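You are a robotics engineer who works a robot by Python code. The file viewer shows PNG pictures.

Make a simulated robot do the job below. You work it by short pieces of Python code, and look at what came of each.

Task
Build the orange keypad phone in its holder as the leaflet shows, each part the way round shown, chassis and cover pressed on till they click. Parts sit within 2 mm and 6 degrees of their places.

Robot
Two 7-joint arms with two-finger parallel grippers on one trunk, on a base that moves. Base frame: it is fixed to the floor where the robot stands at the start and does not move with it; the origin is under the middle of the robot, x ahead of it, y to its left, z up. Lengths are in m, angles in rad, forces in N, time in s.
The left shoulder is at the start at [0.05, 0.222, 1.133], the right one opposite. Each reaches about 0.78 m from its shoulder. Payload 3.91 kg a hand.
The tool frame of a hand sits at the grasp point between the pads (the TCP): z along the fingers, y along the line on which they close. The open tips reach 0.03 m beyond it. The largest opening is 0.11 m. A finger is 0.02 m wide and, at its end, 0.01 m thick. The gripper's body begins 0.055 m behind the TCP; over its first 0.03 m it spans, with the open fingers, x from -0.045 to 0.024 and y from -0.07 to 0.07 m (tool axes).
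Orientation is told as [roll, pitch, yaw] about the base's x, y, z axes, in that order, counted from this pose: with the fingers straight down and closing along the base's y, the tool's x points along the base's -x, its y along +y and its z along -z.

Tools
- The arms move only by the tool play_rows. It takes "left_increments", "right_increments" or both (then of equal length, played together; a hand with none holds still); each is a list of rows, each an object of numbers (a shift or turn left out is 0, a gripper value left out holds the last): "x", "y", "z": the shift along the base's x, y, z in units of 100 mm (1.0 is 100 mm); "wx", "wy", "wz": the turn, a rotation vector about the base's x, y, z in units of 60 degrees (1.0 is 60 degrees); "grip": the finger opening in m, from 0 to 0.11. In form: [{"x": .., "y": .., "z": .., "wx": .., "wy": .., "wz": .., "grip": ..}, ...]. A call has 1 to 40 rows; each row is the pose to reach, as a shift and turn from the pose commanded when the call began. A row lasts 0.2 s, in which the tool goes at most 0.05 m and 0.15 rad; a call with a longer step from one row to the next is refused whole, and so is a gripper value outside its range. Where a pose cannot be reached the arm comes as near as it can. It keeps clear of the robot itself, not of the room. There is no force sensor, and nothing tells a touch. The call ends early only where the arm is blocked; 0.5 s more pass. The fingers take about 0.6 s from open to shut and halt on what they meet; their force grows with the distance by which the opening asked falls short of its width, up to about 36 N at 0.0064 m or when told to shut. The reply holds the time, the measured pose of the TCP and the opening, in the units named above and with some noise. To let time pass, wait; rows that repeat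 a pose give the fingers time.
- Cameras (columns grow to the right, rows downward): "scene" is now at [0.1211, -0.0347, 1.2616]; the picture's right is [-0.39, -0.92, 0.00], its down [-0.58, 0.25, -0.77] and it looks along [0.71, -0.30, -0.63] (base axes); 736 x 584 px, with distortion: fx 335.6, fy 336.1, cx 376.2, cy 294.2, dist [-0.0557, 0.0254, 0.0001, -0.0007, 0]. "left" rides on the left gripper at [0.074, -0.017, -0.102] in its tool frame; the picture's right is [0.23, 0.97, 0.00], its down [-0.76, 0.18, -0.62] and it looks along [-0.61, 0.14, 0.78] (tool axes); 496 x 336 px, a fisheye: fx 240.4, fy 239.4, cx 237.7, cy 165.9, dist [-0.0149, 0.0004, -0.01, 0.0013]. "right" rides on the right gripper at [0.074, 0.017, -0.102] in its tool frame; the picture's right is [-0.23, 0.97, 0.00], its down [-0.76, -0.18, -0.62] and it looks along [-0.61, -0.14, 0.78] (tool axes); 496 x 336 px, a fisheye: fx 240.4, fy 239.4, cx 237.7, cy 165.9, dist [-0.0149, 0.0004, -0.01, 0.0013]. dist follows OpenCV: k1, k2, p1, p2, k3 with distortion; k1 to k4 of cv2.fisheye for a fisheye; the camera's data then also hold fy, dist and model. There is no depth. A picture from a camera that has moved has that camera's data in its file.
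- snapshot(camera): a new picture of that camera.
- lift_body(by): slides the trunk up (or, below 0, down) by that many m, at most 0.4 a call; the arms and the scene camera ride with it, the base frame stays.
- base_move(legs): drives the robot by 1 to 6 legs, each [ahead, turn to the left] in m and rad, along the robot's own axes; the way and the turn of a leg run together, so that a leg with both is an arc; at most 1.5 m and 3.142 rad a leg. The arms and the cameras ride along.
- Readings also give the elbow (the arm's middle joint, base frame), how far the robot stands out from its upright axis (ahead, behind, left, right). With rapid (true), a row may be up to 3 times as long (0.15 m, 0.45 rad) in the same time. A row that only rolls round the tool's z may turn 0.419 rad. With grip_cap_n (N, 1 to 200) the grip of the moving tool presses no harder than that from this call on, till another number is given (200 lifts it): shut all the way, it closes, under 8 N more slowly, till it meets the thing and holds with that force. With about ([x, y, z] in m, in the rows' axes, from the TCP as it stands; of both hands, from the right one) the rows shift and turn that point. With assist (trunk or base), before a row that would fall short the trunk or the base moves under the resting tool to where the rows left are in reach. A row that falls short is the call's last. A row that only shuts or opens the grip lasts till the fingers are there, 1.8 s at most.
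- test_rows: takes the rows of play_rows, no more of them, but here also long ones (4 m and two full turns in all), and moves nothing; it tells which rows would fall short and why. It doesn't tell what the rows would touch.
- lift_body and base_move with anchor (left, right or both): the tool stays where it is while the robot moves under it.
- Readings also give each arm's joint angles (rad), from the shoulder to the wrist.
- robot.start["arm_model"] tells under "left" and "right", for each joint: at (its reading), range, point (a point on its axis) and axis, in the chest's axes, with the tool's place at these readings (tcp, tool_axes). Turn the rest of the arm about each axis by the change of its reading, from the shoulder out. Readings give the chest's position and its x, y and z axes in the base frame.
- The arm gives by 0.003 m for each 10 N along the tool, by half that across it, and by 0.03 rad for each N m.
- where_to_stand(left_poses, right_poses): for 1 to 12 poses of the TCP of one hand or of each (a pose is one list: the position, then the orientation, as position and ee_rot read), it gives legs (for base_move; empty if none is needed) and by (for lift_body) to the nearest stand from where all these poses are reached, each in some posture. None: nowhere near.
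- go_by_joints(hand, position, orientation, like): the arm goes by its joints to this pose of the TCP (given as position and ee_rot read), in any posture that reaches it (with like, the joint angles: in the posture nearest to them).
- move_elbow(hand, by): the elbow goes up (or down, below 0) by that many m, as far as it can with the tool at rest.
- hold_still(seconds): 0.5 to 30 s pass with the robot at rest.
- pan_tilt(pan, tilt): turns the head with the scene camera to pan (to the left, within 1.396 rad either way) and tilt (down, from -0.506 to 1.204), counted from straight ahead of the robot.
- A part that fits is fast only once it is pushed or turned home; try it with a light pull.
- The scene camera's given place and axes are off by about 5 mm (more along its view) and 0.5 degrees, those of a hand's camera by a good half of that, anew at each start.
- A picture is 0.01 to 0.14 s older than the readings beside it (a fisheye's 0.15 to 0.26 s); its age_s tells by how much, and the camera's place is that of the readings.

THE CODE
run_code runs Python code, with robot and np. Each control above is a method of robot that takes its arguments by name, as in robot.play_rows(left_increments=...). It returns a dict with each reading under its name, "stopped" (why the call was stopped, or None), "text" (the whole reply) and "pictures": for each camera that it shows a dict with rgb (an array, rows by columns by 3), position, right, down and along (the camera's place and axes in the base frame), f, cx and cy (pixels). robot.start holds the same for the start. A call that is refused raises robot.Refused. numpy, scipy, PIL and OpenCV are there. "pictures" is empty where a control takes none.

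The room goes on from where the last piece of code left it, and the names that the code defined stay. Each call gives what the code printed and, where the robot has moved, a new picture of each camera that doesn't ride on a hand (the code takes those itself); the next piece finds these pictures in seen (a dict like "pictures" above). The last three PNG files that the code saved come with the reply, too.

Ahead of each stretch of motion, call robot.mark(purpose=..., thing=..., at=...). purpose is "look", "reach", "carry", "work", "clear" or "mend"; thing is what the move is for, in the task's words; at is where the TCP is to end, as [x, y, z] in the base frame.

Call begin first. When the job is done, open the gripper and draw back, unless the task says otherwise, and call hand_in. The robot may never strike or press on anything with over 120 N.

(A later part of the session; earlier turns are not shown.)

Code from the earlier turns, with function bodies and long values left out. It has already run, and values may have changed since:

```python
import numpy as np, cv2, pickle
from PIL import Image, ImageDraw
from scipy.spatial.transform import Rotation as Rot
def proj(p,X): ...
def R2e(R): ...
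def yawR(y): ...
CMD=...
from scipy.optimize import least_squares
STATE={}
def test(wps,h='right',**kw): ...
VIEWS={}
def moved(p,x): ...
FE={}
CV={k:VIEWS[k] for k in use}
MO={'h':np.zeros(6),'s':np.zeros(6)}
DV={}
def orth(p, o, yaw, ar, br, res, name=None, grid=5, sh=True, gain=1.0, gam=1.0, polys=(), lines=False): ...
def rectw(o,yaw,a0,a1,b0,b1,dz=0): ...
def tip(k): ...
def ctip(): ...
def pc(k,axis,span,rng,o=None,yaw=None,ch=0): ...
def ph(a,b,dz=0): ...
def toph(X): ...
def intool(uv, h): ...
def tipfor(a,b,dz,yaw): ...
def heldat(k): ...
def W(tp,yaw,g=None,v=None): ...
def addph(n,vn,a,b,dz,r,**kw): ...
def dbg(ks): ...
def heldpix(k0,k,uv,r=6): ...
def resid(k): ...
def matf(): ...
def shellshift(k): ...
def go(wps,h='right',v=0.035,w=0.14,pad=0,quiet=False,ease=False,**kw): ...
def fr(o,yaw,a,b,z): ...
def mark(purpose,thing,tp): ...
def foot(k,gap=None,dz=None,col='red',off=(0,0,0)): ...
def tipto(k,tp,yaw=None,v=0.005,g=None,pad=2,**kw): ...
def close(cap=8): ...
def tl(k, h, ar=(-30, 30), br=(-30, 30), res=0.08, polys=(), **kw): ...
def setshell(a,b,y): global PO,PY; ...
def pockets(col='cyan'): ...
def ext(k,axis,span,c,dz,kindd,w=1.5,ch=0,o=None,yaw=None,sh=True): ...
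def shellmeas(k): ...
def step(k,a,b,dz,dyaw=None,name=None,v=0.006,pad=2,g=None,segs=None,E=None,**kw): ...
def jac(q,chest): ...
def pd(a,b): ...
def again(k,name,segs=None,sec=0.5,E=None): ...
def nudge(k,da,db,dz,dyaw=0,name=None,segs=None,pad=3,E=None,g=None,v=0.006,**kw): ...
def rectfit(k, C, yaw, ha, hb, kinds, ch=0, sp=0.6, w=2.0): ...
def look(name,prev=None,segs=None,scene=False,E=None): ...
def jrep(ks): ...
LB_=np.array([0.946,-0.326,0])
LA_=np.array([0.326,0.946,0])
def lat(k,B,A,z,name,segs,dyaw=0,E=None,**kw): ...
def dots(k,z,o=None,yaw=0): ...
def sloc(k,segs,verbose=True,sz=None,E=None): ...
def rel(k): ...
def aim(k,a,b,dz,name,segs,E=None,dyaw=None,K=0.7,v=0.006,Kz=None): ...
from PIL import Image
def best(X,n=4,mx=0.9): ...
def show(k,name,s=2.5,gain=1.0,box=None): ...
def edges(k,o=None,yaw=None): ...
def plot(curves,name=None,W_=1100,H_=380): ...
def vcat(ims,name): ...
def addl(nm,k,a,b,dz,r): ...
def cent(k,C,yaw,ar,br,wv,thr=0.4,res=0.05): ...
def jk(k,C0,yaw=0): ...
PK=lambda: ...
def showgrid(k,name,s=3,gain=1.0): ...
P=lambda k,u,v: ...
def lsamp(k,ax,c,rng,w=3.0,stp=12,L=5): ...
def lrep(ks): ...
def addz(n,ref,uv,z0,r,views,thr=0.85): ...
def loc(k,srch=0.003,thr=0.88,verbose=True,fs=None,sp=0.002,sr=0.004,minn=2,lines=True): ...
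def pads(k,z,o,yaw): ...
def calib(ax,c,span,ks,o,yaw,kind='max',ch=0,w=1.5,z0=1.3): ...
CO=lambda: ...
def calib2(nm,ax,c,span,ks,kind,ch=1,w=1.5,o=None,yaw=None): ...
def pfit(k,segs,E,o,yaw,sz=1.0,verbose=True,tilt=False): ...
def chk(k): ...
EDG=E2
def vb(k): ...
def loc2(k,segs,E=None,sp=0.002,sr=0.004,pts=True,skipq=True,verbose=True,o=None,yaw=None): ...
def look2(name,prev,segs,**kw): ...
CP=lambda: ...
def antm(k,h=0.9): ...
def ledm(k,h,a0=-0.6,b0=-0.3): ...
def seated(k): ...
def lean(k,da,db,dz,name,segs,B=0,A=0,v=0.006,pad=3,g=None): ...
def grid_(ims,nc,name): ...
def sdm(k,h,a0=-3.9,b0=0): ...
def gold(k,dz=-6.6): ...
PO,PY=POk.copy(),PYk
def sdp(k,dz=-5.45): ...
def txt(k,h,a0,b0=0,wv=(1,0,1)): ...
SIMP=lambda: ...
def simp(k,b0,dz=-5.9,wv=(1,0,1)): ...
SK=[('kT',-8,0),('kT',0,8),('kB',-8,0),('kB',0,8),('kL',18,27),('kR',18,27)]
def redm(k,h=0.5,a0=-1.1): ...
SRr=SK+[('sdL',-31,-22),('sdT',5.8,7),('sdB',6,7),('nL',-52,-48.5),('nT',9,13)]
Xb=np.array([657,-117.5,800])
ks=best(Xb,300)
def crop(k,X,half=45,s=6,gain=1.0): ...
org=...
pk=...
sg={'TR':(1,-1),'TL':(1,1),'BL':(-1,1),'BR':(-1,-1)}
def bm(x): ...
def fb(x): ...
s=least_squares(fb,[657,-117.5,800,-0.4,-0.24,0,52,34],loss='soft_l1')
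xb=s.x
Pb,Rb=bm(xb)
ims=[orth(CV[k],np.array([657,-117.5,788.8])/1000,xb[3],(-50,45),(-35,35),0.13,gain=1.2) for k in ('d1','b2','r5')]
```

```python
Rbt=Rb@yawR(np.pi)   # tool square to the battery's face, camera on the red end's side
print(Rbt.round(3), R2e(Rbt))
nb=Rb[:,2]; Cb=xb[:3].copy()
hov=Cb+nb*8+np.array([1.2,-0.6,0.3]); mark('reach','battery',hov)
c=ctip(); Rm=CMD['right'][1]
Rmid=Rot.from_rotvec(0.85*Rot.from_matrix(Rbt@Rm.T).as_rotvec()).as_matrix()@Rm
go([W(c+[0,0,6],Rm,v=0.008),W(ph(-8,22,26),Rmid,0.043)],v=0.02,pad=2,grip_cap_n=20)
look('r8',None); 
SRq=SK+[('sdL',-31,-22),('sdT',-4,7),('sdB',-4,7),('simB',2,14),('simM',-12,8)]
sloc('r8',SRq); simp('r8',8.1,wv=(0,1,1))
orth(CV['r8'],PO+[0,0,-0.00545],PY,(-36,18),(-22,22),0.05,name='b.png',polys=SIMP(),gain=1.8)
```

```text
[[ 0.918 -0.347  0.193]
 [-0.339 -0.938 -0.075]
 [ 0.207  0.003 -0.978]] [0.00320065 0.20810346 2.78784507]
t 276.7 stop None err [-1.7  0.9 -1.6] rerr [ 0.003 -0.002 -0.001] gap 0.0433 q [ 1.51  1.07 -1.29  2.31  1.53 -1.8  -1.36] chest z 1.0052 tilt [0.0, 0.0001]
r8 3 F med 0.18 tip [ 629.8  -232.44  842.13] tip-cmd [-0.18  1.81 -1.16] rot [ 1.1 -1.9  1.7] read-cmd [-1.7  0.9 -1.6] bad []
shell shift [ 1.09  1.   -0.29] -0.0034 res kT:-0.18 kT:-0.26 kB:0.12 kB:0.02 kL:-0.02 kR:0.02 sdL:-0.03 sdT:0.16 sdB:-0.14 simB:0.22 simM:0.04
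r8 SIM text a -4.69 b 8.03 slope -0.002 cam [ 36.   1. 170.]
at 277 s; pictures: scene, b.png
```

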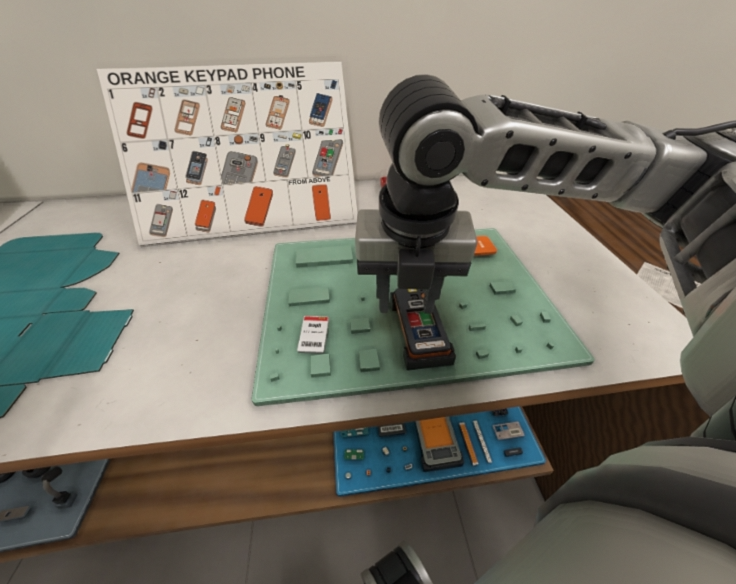

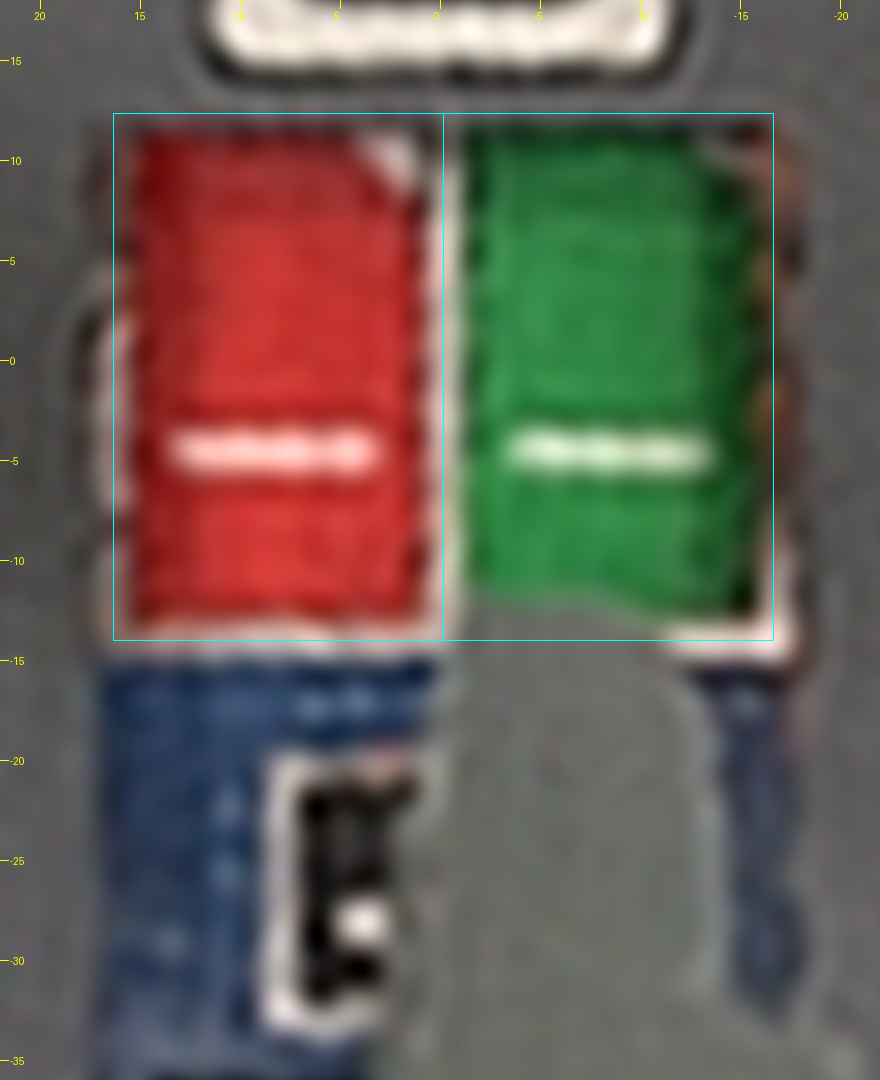

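```python
wps=[W(hov+nb*22+[0,-25,4],Rbt),W(hov+nb*9,Rbt),W(hov,Rbt,v=0.01)]
print(test(wps)); go(wps,v=0.035,pad=3)
look('t1',None)
showgrid('t1','a.png',2.5)
tl('t1',-8,(-35,35),(-38,38),0.08,name='b.png')
print((tip('t1')*1000-Cb)@Rb)
```

```text
every row is in reach
t 278.4 stop None err [-2.2  0.1 -0.8] rerr [ 0.002 -0.002  0.002] gap 0.0433 q [ 1.51  0.63 -1.46  2.04  1.37 -1.75 -1.17] chest z 1.0092 tilt [0.0, 0.0]
t1 1 F med 0.01 tip [ 657.48 -120.38  807.53] tip-cmd [-2.1  -1.66 -1.09] rot [ 0.4 -0.2  2.6] read-cmd [-2.2  0.1 -0.8] bad []
[-0.22717261 -2.43231261  7.22920306]
at 278 s; pictures: scene, a.png, b.png
```

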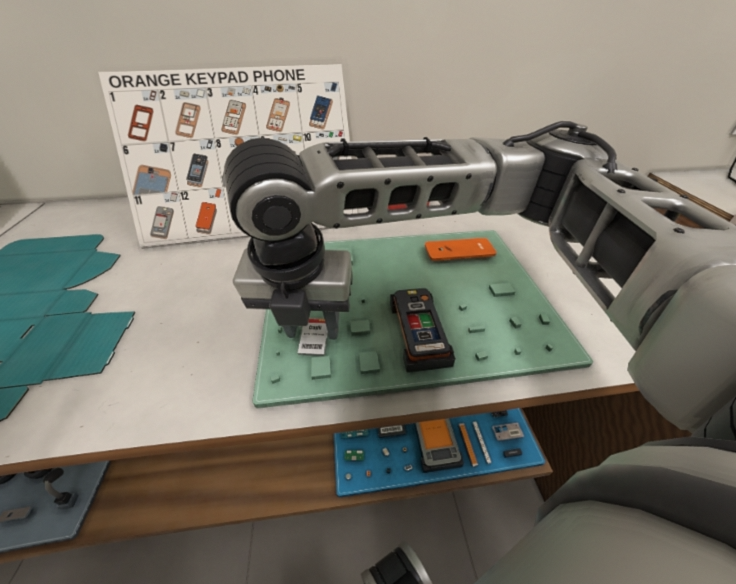

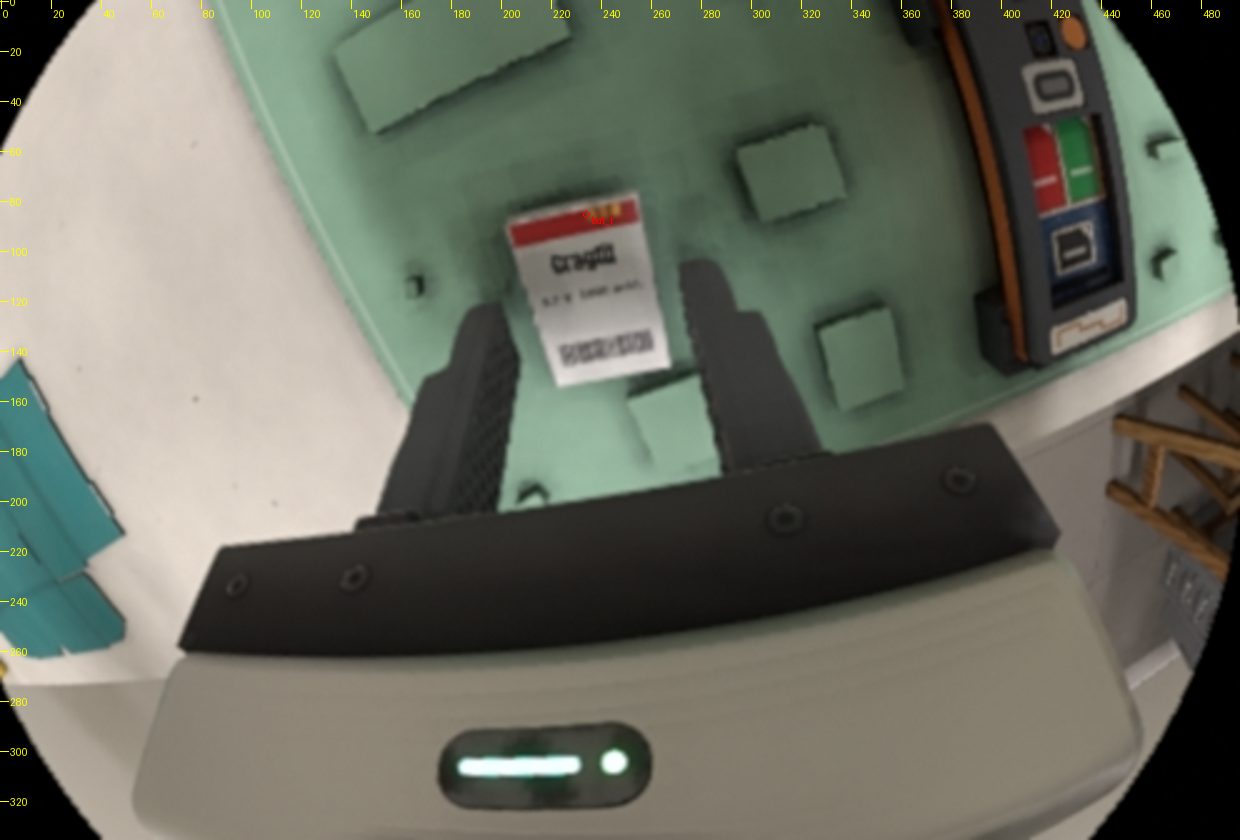

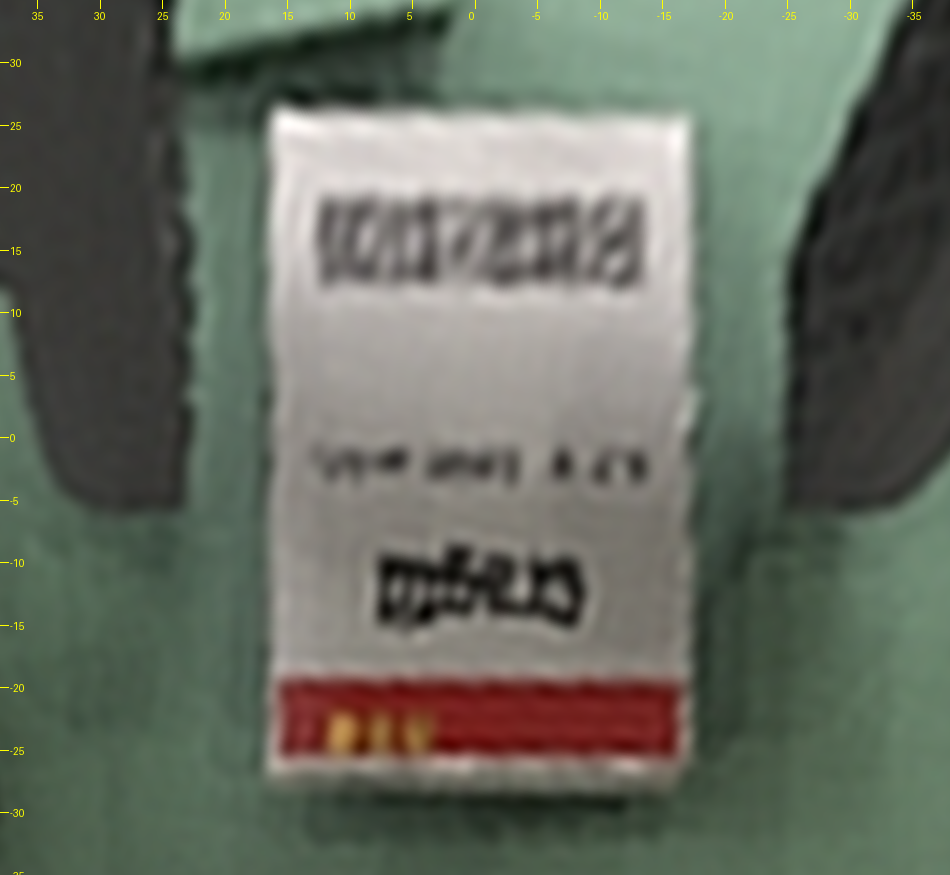

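```python
ST=SK+[('simM',-12,8),('simB',-13,-2),('simB',2,12),('sdT',-6,4),('sdB',-6,6),('sdR',-31,-25),('nL',-52,-48.5),('nR',-52,-48.5),('nT',7,13),('nM',-3,3),('nB',-13,-7)]
setshell(0.5,0.0,-0.008); PO[2]-=0.0002
for n in ('bat_bar','bat_v','bat_t','bat_r'): FE[n]['gone']=True
loc2('t1',ST)
e=(tip('t1')*1000-Cb)@Rb; print(e)
def batm(k,h,a0=0,b0=0):
    tl(k,h); e=lambda ax,s,c,kd,ch=2:ext(k+'_t',ax,s,c,0,kd,w=1.6,ch=ch,o=np.array([0,0,h/1000]),yaw=0)
    r=dict(end=(e('a',(2,12),a0+26.2,'down'),e('a',(-14,-2),a0+26.2,'down')),red1=(e('a',(2,14),a0-19.2,'up',1),e('a',(-14,-2),a0-19.2,'up',1)),red2=e('a',(-14,0),a0-25.1,'down',1),
           L=(e('b',(-18,-11),b0+16.9,'down'),e('b',(18,24),b0+16.9,'down')),R=(e('b',(-18,-11),b0-16.9,'up'),e('b',(14,24),b0-16.9,'up')),redL=e('b',(-24,-20.5),b0+16,'up',1),redR=e('b',(-24,-20.5),b0-16,'down',1))
    print(k,r)
batm('t1',-e[2],-0.3,-0.5)
c=ctip(); d=-nb*(e[2]+2.4)+Rb[:,1]*0.5
mark('reach','battery',c+d)
go([W(c+d,Rbt,0.040,v=0.005)],pad=3)
look2('t2','t1',ST); e=(tip('t2')*1000-Cb)@Rb; print(e)
batm('t2',-e[2])
tl('t2',-e[2],(-35,35),(-38,38),0.08,name='b.png')
```

```text
t1 pts [] lines {'F': 0.2, 'L': -0.01, 'kT': -0.12, 'kB': 0.1, 'kL': 0.04, 'kR': -0.14, 'simM': 0.0, 'simB': 0.13, 'sdT': 0.14, 'sdB': 0.12, 'sdR': -0.23, 'nL': 0.05, 'nR': 0.55, 'nT': -0.05, 'nM': 0.01, 'nB': 0.14}
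  tip [ 658.18 -118.31  808.27] sdz 0.26 tip-cmd [-1.41  0.41 -0.36] rot [ 1.9 -5.  -0.3]
[-0.1395242  -0.25388985  7.97170516]
t1 {'end': (26.08, 25.74), 'red1': (-19.38, -19.5), 'red2': -25.44, 'L': (16.22, 16.26), 'R': (-17.38, -17.22), 'redL': 15.34, 'redR': -16.18}
t 279.7 stop None err [ 0.4 -0.  -1.6] rerr [ 0.002 -0.002  0.002] gap 0.0402 q [ 1.49  0.64 -1.47  2.03  1.34 -1.73 -1.18] chest z 1.0092 tilt [0.0, 0.0]
t2 pts [] lines {'F': -0.12, 'L': -0.0, 'kT': -0.23, 'kB': 0.08, 'kL': 0.09, 'kR': -0.09, 'simM': -0.03, 'simB': 0.18, 'sdT': 0.14, 'sdB': 0.18, 'sdR': -0.24, 'nL': -0.04, 'nR': 0.46, 'nT': 0.04, 'nM': 0.1, 'nB': 0.26}
  tip [ 661.28 -119.42  798.53] sdz 0.25 tip-cmd [-0.48 -0.39  0.06] rot [ 3.5 -6.   0.5]
[ 1.07567018 -0.18066734 -2.23524124]
t2 {'end': (27.26, 26.86), 'red1': (-18.2, -18.38), 'red2': -24.28, 'L': (16.92, 16.6), 'R': (-17.14, -17.06), 'redL': 15.68, 'redR': -15.92}
at 280 s; pictures: scene, b.png
```

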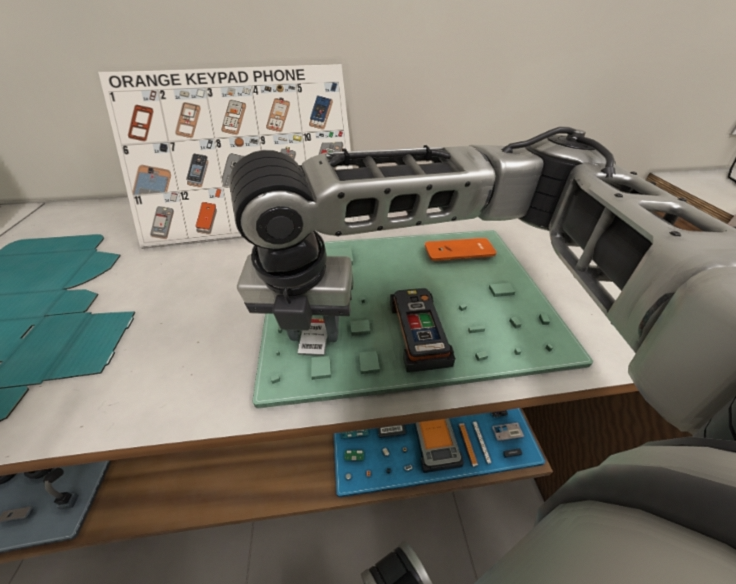

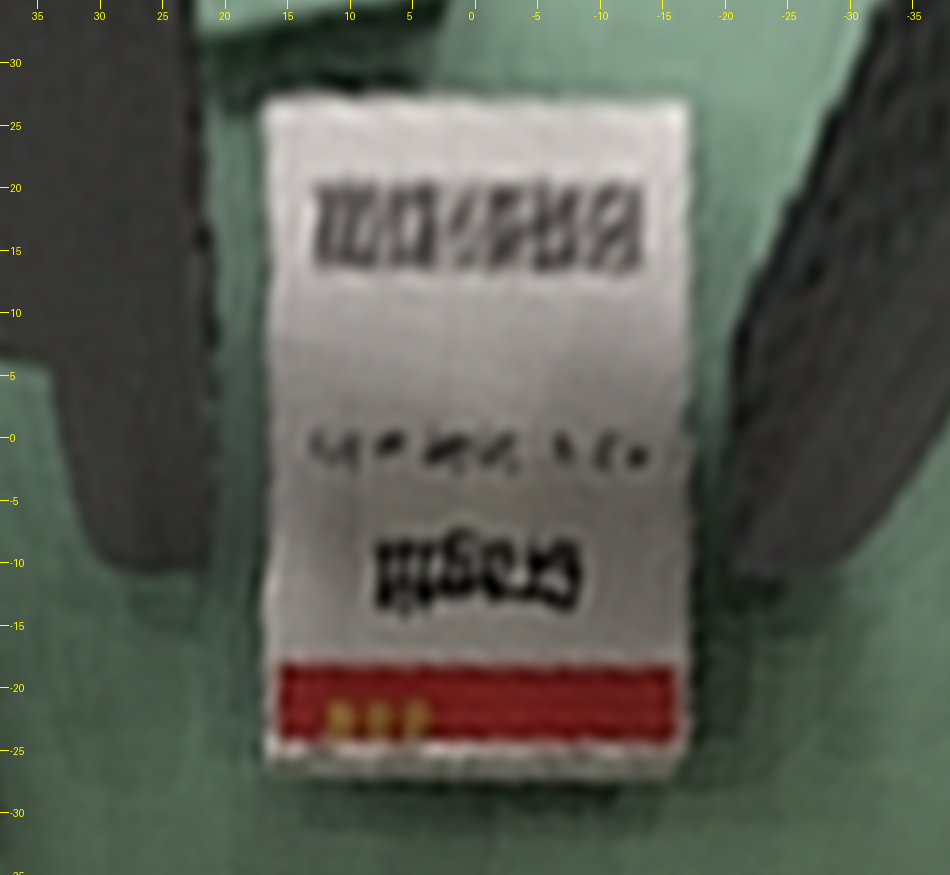

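```python
go([W(ctip(),Rbt,0.030)],grip_cap_n=8,pad=2)
look2('t3','t2',ST); e=(tip('t3')*1000-Cb)@Rb; print(e)
batm('t3',2.24,0.9)
tl('t3',2.24,(-35,35),(-38,38),0.08,name='b.png')
```

```text
t 280.9 stop None err [ 0.3 -0.  -1.6] rerr [ 0.002 -0.002  0.002] gap 0.0333 q [ 1.49  0.64 -1.47  2.03  1.34 -1.73 -1.18] chest z 1.0092 tilt [0.0, 0.0]
t3 pts [] lines {'F': -0.11, 'L': -0.0, 'kT': -0.13, 'kB': -0.01, 'kL': 0.14, 'kR': -0.1, 'simM': -0.03, 'simB': 0.16, 'sdT': 0.14, 'sdB': 0.18, 'sdR': -0.23, 'nL': -0.09, 'nR': 0.49, 'nT': 0.04, 'nM': 0.1, 'nB': 0.22}
  tip [ 661.18 -119.5   798.52] sdz 0.23 tip-cmd [-0.58 -0.48  0.05] rot [ 3.9 -6.3  0.2]
[ 1.00460216 -0.29561029 -2.23219496]
t3 {'end': (27.32, 27.04), 'red1': (-18.32, -18.36), 'red2': -24.32, 'L': (17.08, 17.2), 'R': (-16.94, -16.66), 'redL': 15.98, 'redR': -15.76}
at 281 s; pictures: scene, b.png
```

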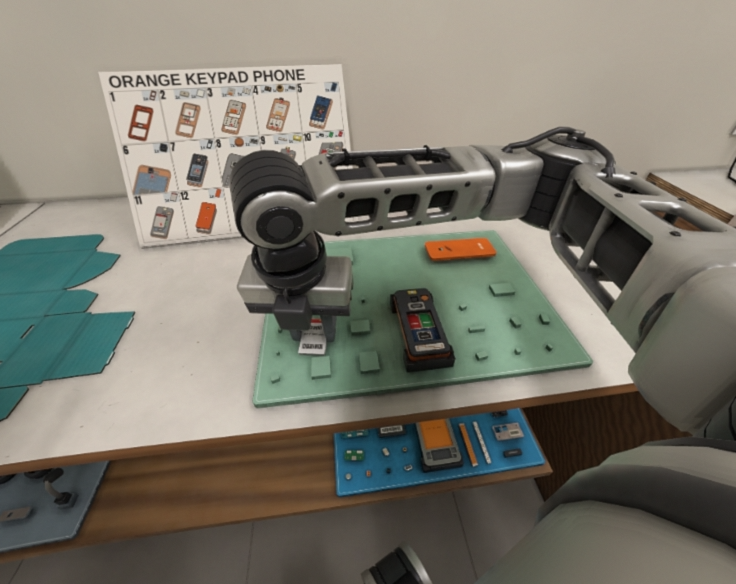

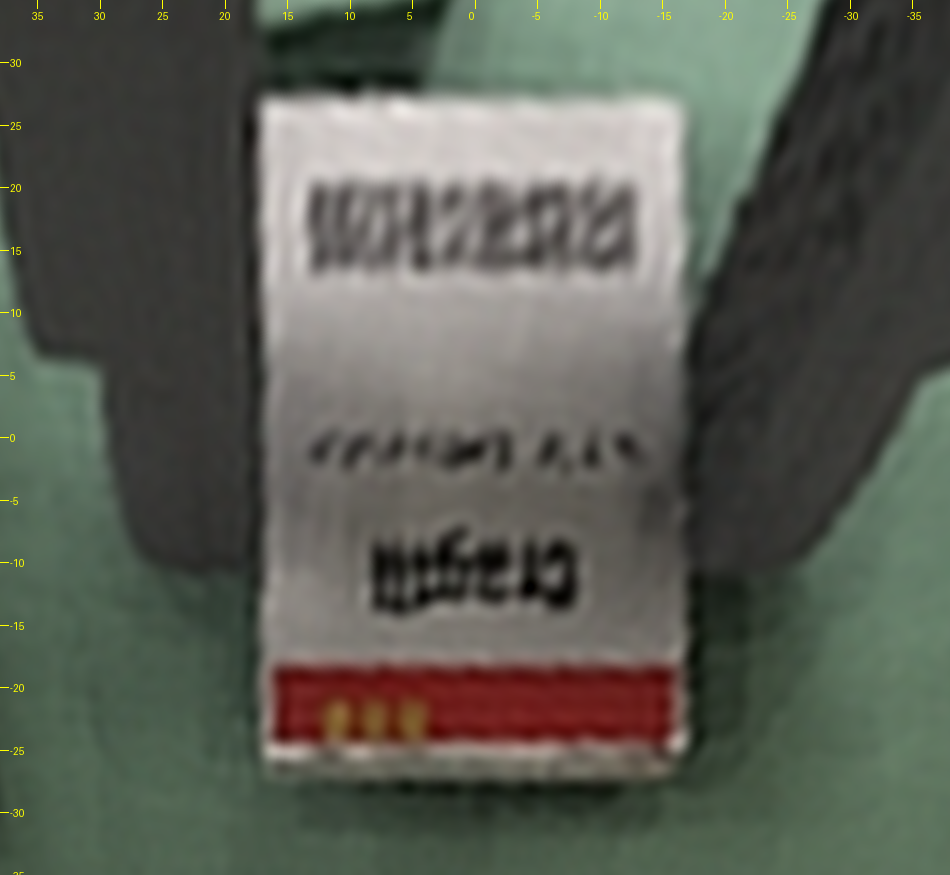

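```python
HELD=np.array([-0.9,0.1,3.4])   # underside's centre
YR=PY+np.pi
c=ctip(); tgt=tipfor(-13.9,0,6.0,YR)-np.array([-1.5,0.7,0.2]); mark('carry','battery',tgt)
def Rmix(R0,R1,f): return Rot.from_rotvec(f*Rot.from_matrix(R1@R0.T).as_rotvec()).as_matrix()@R0
wps=[W(c+[0,0,12],Rbt,v=0.006),W(c+[-5,-18,36],Rmix(Rbt,yawR(YR),0.4)),W(tgt+[6,22,16],Rmix(Rbt,yawR(YR),0.95)),W(tgt+[0,2,8],YR,v=0.02),W(tgt,YR,v=0.008)]
print(test(wps)); go(wps,v=0.03,pad=3)
look('t4',None)
batm('t4',2.24,0.9)
showgrid('t4','a.png',2.5)
orth(CV['t4'],PO,PY,(-62,62),(-35,35),0.1,name='b.png',polys=CP()+[(rectw(PO,PY,-40.35,12.55,-17.4,17.4),'cyan')],gain=1.3)
```

```text
every row is in reach
t 284.0 stop None err [-0.4  0.7 -1.6] rerr [-0.002 -0.004 -0.   ] gap 0.0333 q [ 1.44  1.18 -1.3   2.25  1.62 -1.72 -1.66] chest z 1.0092 tilt [0.0, 0.0]
no landmarks
t4 {'end': (26.7, 27.06), 'red1': (-18.3, -18.36), 'red2': -24.38, 'L': (17.26, 17.16), 'R': (-17.14, -16.86), 'redL': 15.98, 'redR': -15.76}
at 284 s; pictures: scene, a.png, b.png
```

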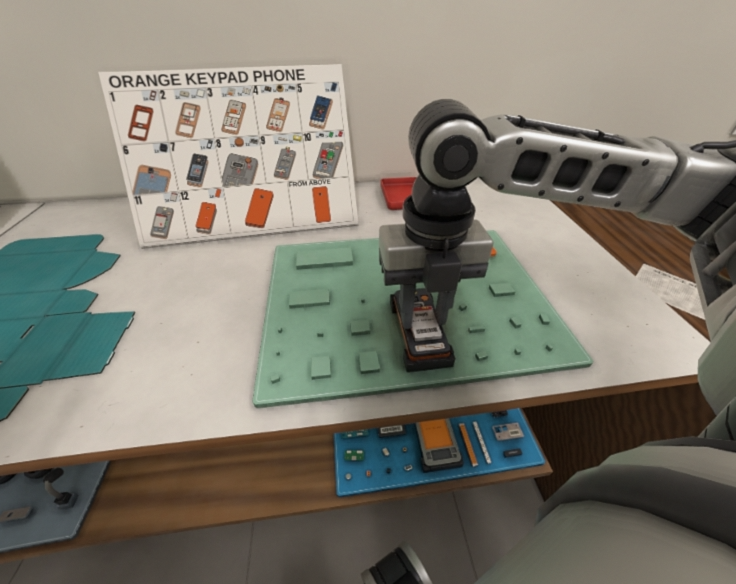

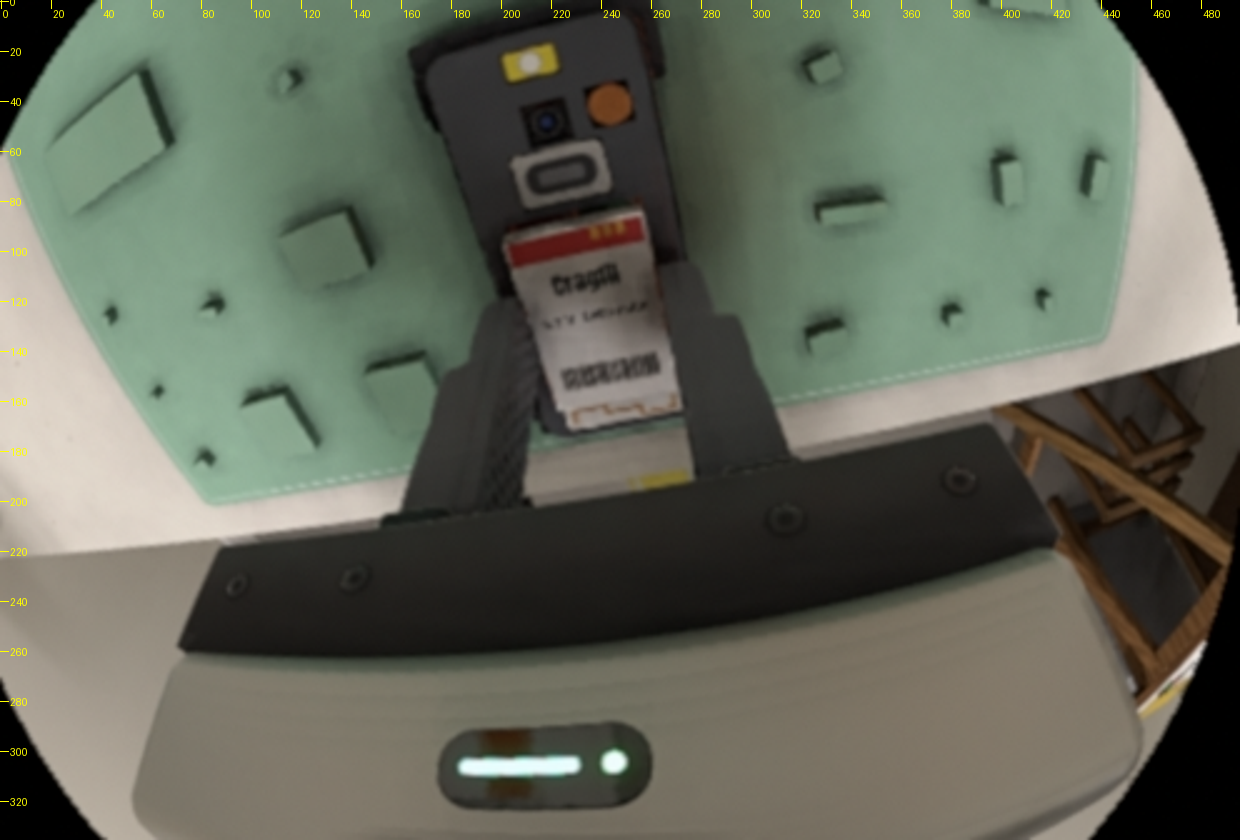

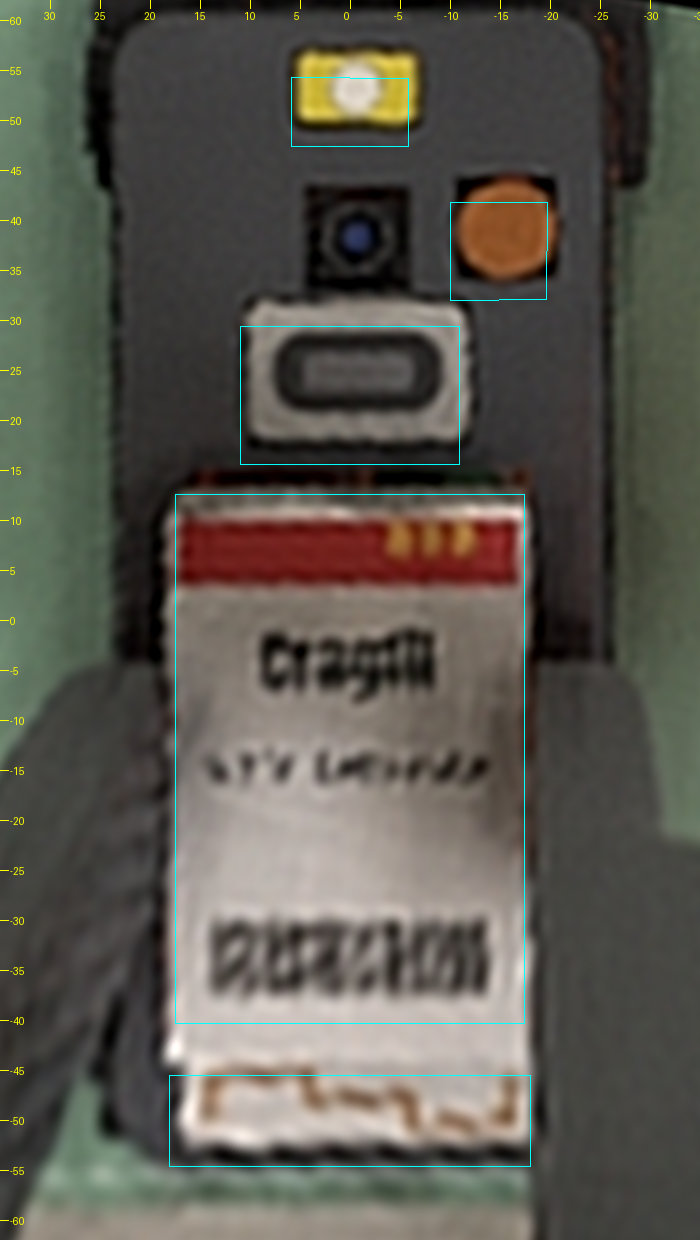

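```python
POk,PYk=PO.copy(),PY
vals=[]
for k in ('r5','r6','r7'):
    sloc(k,SRr,verbose=False); sloc(k,SRr,verbose=False); e=lambda ax,s,c,kd:ext(k,ax,s,c,0,kd,w=1.5,ch=0)
    vals.append([e('a',(-5,5),54.2,'down'),e('a',(-5,5),47.4,'up'),e('b',(48.5,53),6.1,'down'),e('b',(48.5,53),-6.1,'up')])
print(vals); v=np.mean(vals,0)
EDG.update(yT=('a',v[0],0,'down',0),yB=('a',v[1],0,'up',0),yL=('b',v[2],0,'down',0),yR=('b',v[3],0,'up',0))
PO,PY=POk.copy(),PYk
SY=[('yT',-5,5),('yB',-5,5),('yL',48.5,53),('yR',48.5,53)]
SN=[('nL',-52.5,-49),('nR',-52,-48.5),('nM',-3,3),('nB',-13,-7)]
DV['t4']=DV['r7'].copy(); CV['t4']=moved(moved(VIEWS['t4'],MO['h']),DV['t4'])
loc2('t4',SK+SY+SN)
for i in range(2): sloc('t4',SK+SY+SN)
print(heldat('t4'))
orth(CV['t4'],PO,PY,(-62,62),(-35,35),0.1,name='b.png',polys=CP()+[(rectw(PO,PY,-40.35,12.55,-17.4,17.4),'cyan')],gain=1.3)
```

```text
[[54.1, 47.54, 5.94, -6.04], [54.14, 47.48, 5.96, -5.62], [54.12, 47.46, 5.96, -5.62]]
t4 pts [] lines {'F': -0.04, 'R': -0.06, 'kT': -0.11, 'kB': 0.12, 'kL': 0.03, 'kR': -0.16, 'yT': -0.1, 'yB': -0.06, 'yL': -0.15, 'yR': -0.06, 'nL': 0.16, 'nR': 0.39, 'nM': 0.36, 'nB': 0.3}
  tip [ 619.84 -255.06  822.61] sdz 0.29 tip-cmd [-2.49  0.93 -0.34] rot [-0.8 -3.3 -1. ]
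shell shift [ 0.43  0.14 -0.68] -0.0118 res kT:-0.01 kT:-0.27 kB:0.07 kB:0.06 kL:0.08 kR:-0.18 yT:-0.05 yB:-0.03 yL:-0.01 yR:0.03 nL:-0.06 nR:0.09 nM:0.05 nB:0.04
shell shift [ 0.4   0.12 -0.77] -0.0111 res kT:0.00 kT:-0.24 kB:0.04 kB:0.06 kL:0.09 kR:-0.19 yT:0.01 yB:0.00 yL:0.00 yR:0.02 nL:-0.04 nR:0.06 nM:0.01 nB:0.01
(array([-14.8 ,  -0.11,   2.62]), np.float64(6.02), array([ 0.0002,  0.0034, -3.1395]))
at 284 s; pictures: b.png
```

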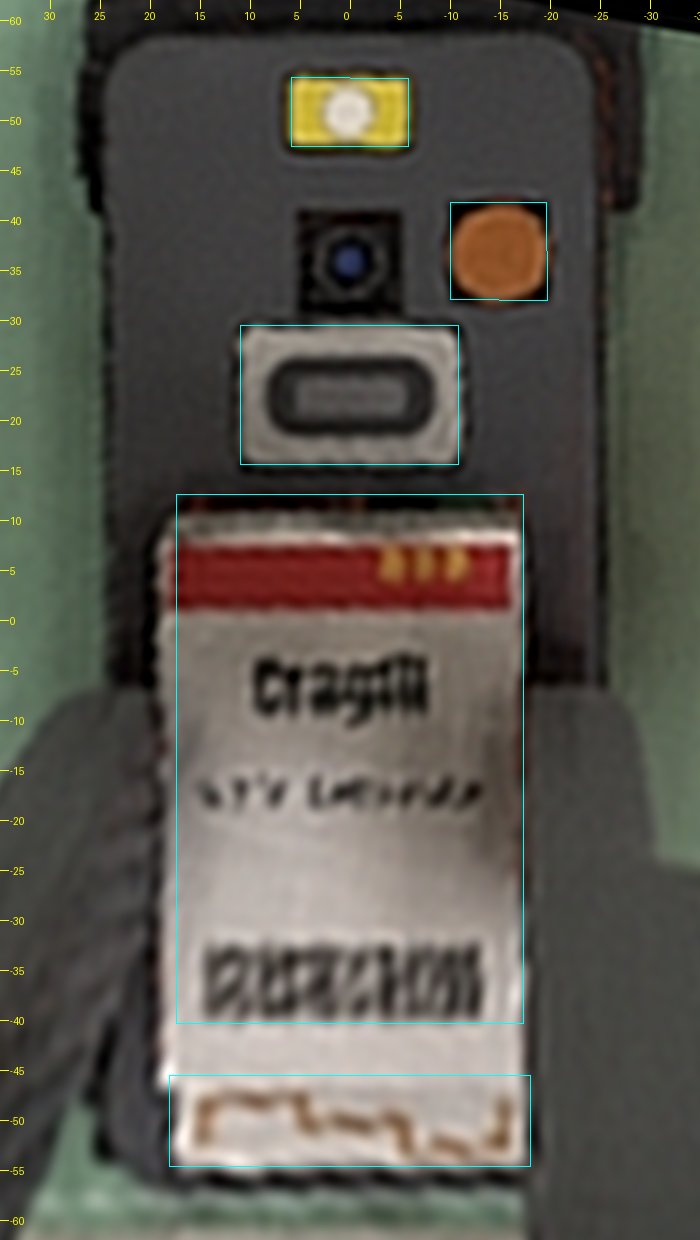

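```python
SBt=SK+SY+SN
def look3(name,prev,segs):
    look2(name,prev,segs,verbose=False)
    sloc(name,segs,verbose=False); sloc(name,segs); print('HELD at',*heldat(name),'tilt',STATE['chest axes'][2][:2])
def step(k,B,A,z,name,segs,dyaw=0,v=0.006,g=None,pad=3):
    Rn=Rot.from_rotvec([0,0,dyaw]).as_matrix()@CMD['right'][1]
    go([W(ctip()+B*LB_+A*LA_+[0,0,z],Rn,g)],v=v,pad=pad); look3(name,k,segs)
step('t4',1.0,0.2,-2.1,'t5',SBt); batm('t5',2.24,0.9)
```

```text
t 284.9 stop None err [-0.5  1.6 -0.1] rerr [-0.002 -0.004 -0.   ] gap 0.0333 q [ 1.44  1.18 -1.31  2.24  1.62 -1.72 -1.67] chest z 1.0092 tilt [0.0, 0.0]
shell shift [ 0.41  0.13 -0.85] -0.01 res kT:0.03 kT:-0.27 kB:0.11 kB:0.01 kL:0.18 kR:-0.12 yT:0.01 yB:-0.02 yL:-0.13 yR:0.08 nL:0.02 nR:-0.02 nM:-0.03 nB:0.04
HELD at [-13.08  -0.35   0.98] 4.39 [ 0.0004  0.0025 -3.1407] tilt [0.0, 0.0]
t5 {'end': (27.08, 27.14), 'red1': (-18.3, -18.36), 'red2': -24.38, 'L': (17.26, 17.18), 'R': (-17.12, -16.82), 'redL': 15.98, 'redR': -15.76}
at 285 s; pictures: scene
```

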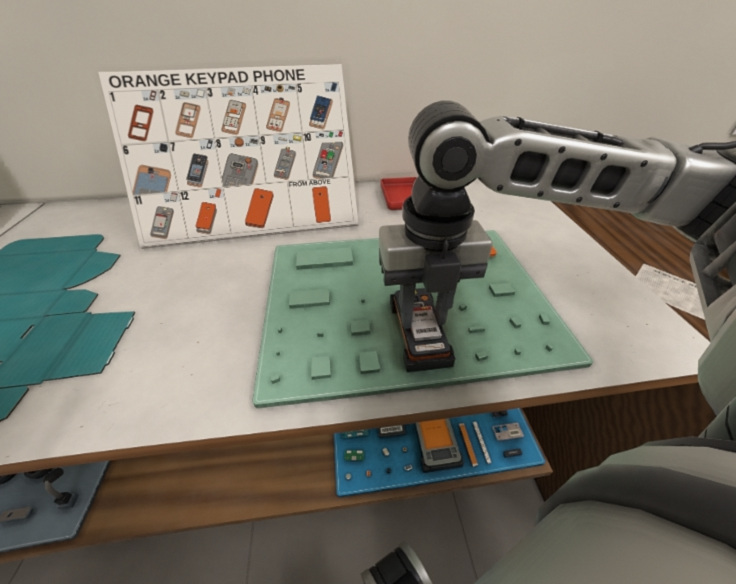

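```python
step('t5',-0.8,0.2,-1.3,'t6',SBt,v=0.02); batm('t6',2.24,0.9)
orth(CV['t6'],PO,PY,(-5,30),(-28,28),0.05,name='b.png',polys=[(rectw(PO,PY,-40.35,12.55,-17.4,17.4),'cyan')],gain=1.6)
```

```text
t 285.8 stop None err [-0.9  1.2  0.5] rerr [-0.002 -0.004 -0.   ] gap 0.0333 q [ 1.44  1.18 -1.31  2.24  1.62 -1.71 -1.66] chest z 1.0092 tilt [0.0, 0.0]
shell shift [ 0.39  0.18 -1.03] -0.0106 res kT:0.12 kT:-0.15 kB:-0.02 kB:-0.10 kL:0.12 kR:-0.00 yT:0.05 yB:0.03 yL:-0.06 yR:-0.02 nL:-0.07 nR:0.06 nM:0.02 nB:0.02
HELD at [-12.95   0.71   0.21] 3.61 [ 0.0003  0.0014 -3.1398] tilt [0.0, 0.0]
t6 {'end': (27.42, 27.48), 'red1': (-18.34, -18.36), 'red2': -24.38, 'L': (17.2, 17.18), 'R': (-17.12, -16.84), 'redL': 15.98, 'redR': -15.7}
at 286 s; pictures: scene, b.png
```

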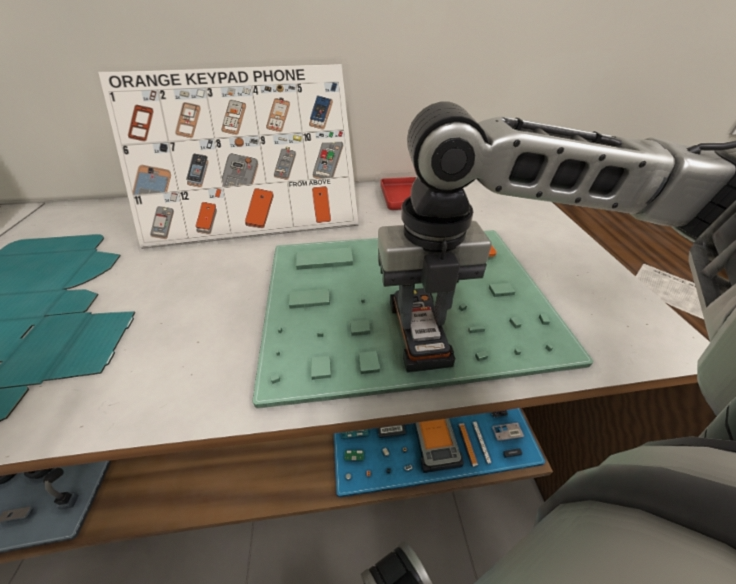

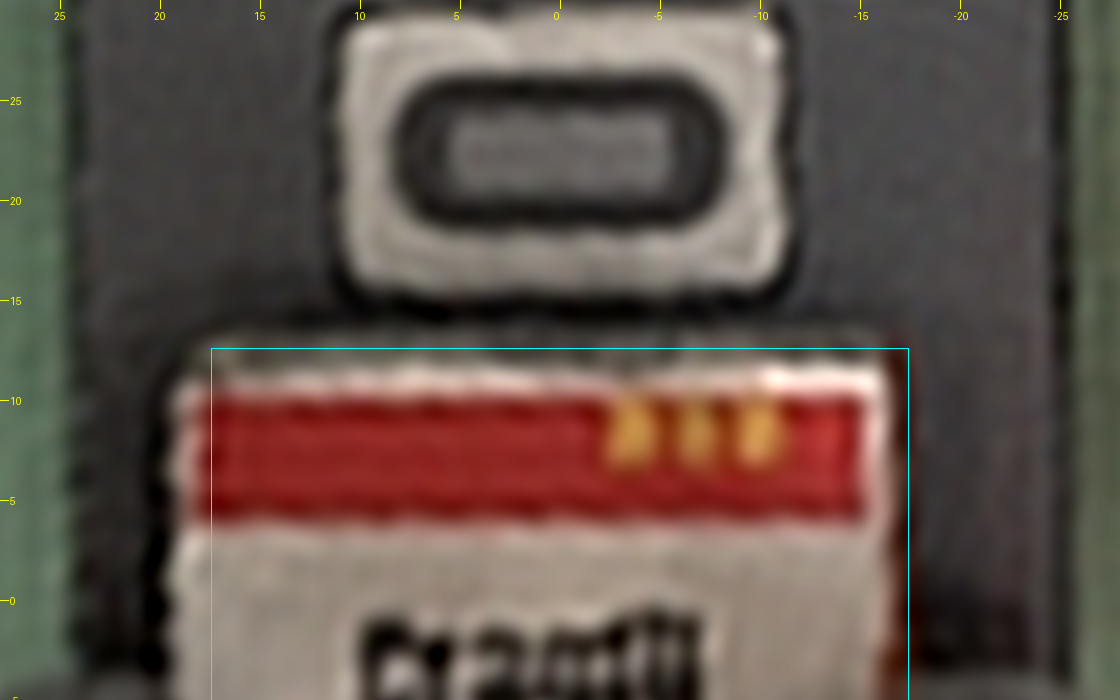

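```python
step('t6',-0.8,-0.8,-0.5,'t7',SBt,v=0.02); batm('t7',2.24,0.9)
orth(CV['t7'],PO,PY,(-5,30),(-28,28),0.05,name='b.png',polys=[(rectw(PO,PY,-40.35,12.55,-17.4,17.4),'cyan')],gain=1.6)
```

```text
t 286.7 stop None err [-0.7  1.9  0.8] rerr [-0.002 -0.004 -0.   ] gap 0.0333 q [ 1.44  1.19 -1.31  2.25  1.61 -1.71 -1.66] chest z 1.0092 tilt [0.0, 0.0]
shell shift [ 0.4   0.18 -0.98] -0.011 res kT:-0.04 kT:-0.16 kB:0.22 kB:0.02 kL:-0.02 kR:-0.04 yT:-0.04 yB:0.09 yL:0.01 yR:0.02 nL:-0.03 nR:0.05 nM:-0.04 nB:0.00
HELD at [-14.09  -0.26  -1.18] 2.22 [ 0.001  -0.0002 -3.1393] tilt [0.0, 0.0]
t7 {'end': (27.4, 27.46), 'red1': (-18.36, -18.36), 'red2': -24.38, 'L': (17.2, 17.18), 'R': (-17.08, -16.88), 'redL': 16.0, 'redR': -15.74}
at 287 s; pictures: scene, b.png
```

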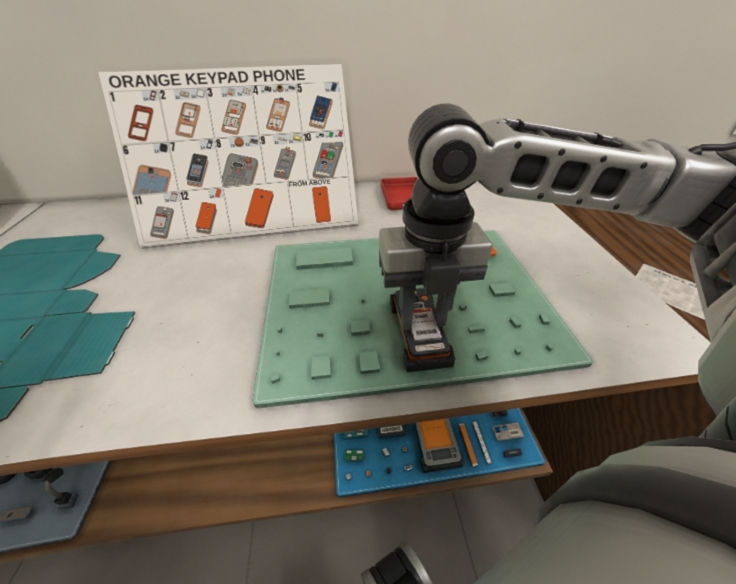

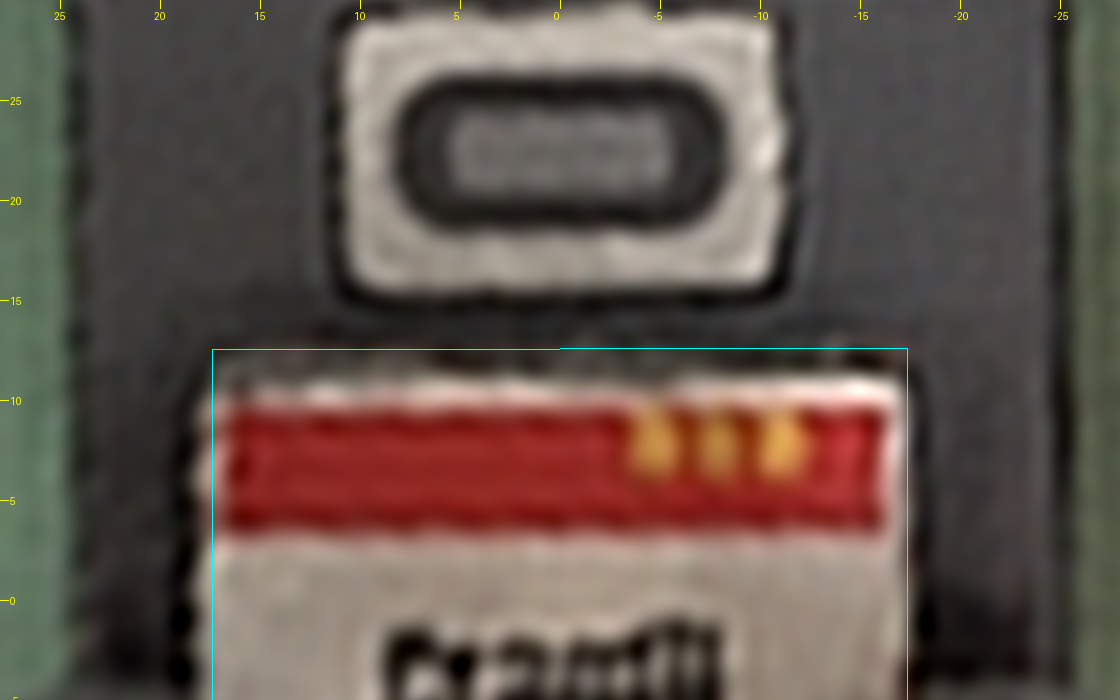

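```python
step('t7',0,0,-1.6,'t8',SBt,v=0.003); batm('t8',2.24,0.9)
```

```text
t 287.6 stop None err [-0.4  0.5 -1.6] rerr [-0.002 -0.004 -0.   ] gap 0.0333 q [ 1.43  1.19 -1.31  2.25  1.61 -1.71 -1.66] chest z 1.0092 tilt [0.0, 0.0]
shell shift [ 0.41  0.18 -1.03] -0.0109 res kT:0.13 kT:-0.23 kB:0.07 kB:0.03 kL:0.08 kR:-0.06 yT:-0.08 yB:0.02 yL:-0.01 yR:-0.02 nL:-0.02 nR:0.03 nM:-0.05 nB:0.03
HELD at [-14.14  -0.23  -2.2 ] 1.2 [ 0.0005  0.001  -3.1394] tilt [0.0, 0.0]
t8 {'end': (27.58, 27.64), 'red1': (-18.36, -18.36), 'red2': -24.38, 'L': (17.16, 17.18), 'R': (-17.04, -16.86), 'redL': 16.0, 'redR': -15.72}
at 288 s; pictures: scene
```

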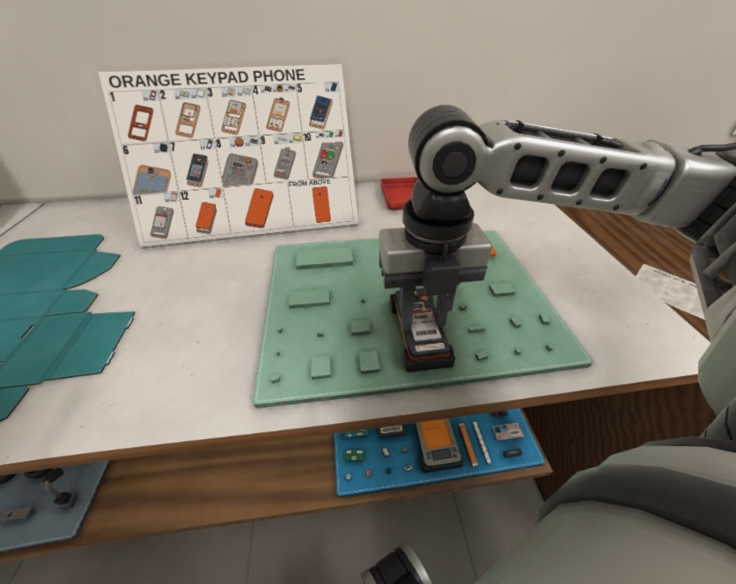

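```python
mark('clear','battery',ctip())
go([W(ctip(),CMD['right'][1],0.040)],pad=2)
look3('t9','t8',SBt+[('nT',7,13)])
def batp(k,dz=0):
    e=lambda ax,s,c,kd,ch=2:ext(k,ax,s,c,dz,kd,w=1.6,ch=ch)
    print(k,'cam',toph(CV[k]['position']*1000).round(0),dict(end=(e('a',(2,12),-40.1,'up'),e('a',(-14,-2),-40.1,'up')),red1=(e('a',(2,14),5.3,'down',1),e('a',(-14,-2),5.3,'down',1)),red2=e('a',(0,14),11.3,'up',1),
           L=(e('b',(-6,3),16.9,'down'),e('b',(-38,-30),16.9,'down')),R=(e('b',(-6,3),-16.9,'up'),e('b',(-38,-30),-16.9,'up')),redL=e('b',(6.5,10),15.9,'up',1),redR=e('b',(6.5,10),-15.9,'down',1)))
batp('t9')
orth(CV['t9'],PO,PY,(-62,62),(-35,35),0.1,name='b.png',polys=[(rectw(PO,PY,-40.35,12.55,-17.4,17.4),'cyan')],gain=1.3)
```

```text
t 288.6 stop None err [-0.4  0.4 -1.6] rerr [-0.002 -0.004 -0.   ] gap 0.0394 q [ 1.43  1.19 -1.31  2.25  1.61 -1.71 -1.66] chest z 1.0092 tilt [0.0, 0.0]
shell shift [ 0.41  0.17 -1.04] -0.0106 res kT:0.11 kT:-0.24 kB:0.15 kB:0.07 kL:0.12 kR:-0.00 yT:-0.09 yB:-0.02 yL:0.02 yR:-0.18 nL:0.00 nR:0.00 nM:-0.03 nB:0.11 nT:-0.12
HELD at [-14.17  -0.25  -2.33] 1.07 [ 0.0009  0.0002 -3.1398] tilt [0.0, 0.0]
t9 cam [ 59. -16. 135.] {'end': (-40.3, -40.26), 'red1': (5.22, 5.28), 'red2': 11.06, 'L': (16.54, 16.38), 'R': (-17.08, -17.44), 'redL': 15.58, 'redR': -15.88}
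at 289 s; pictures: scene, b.png
```

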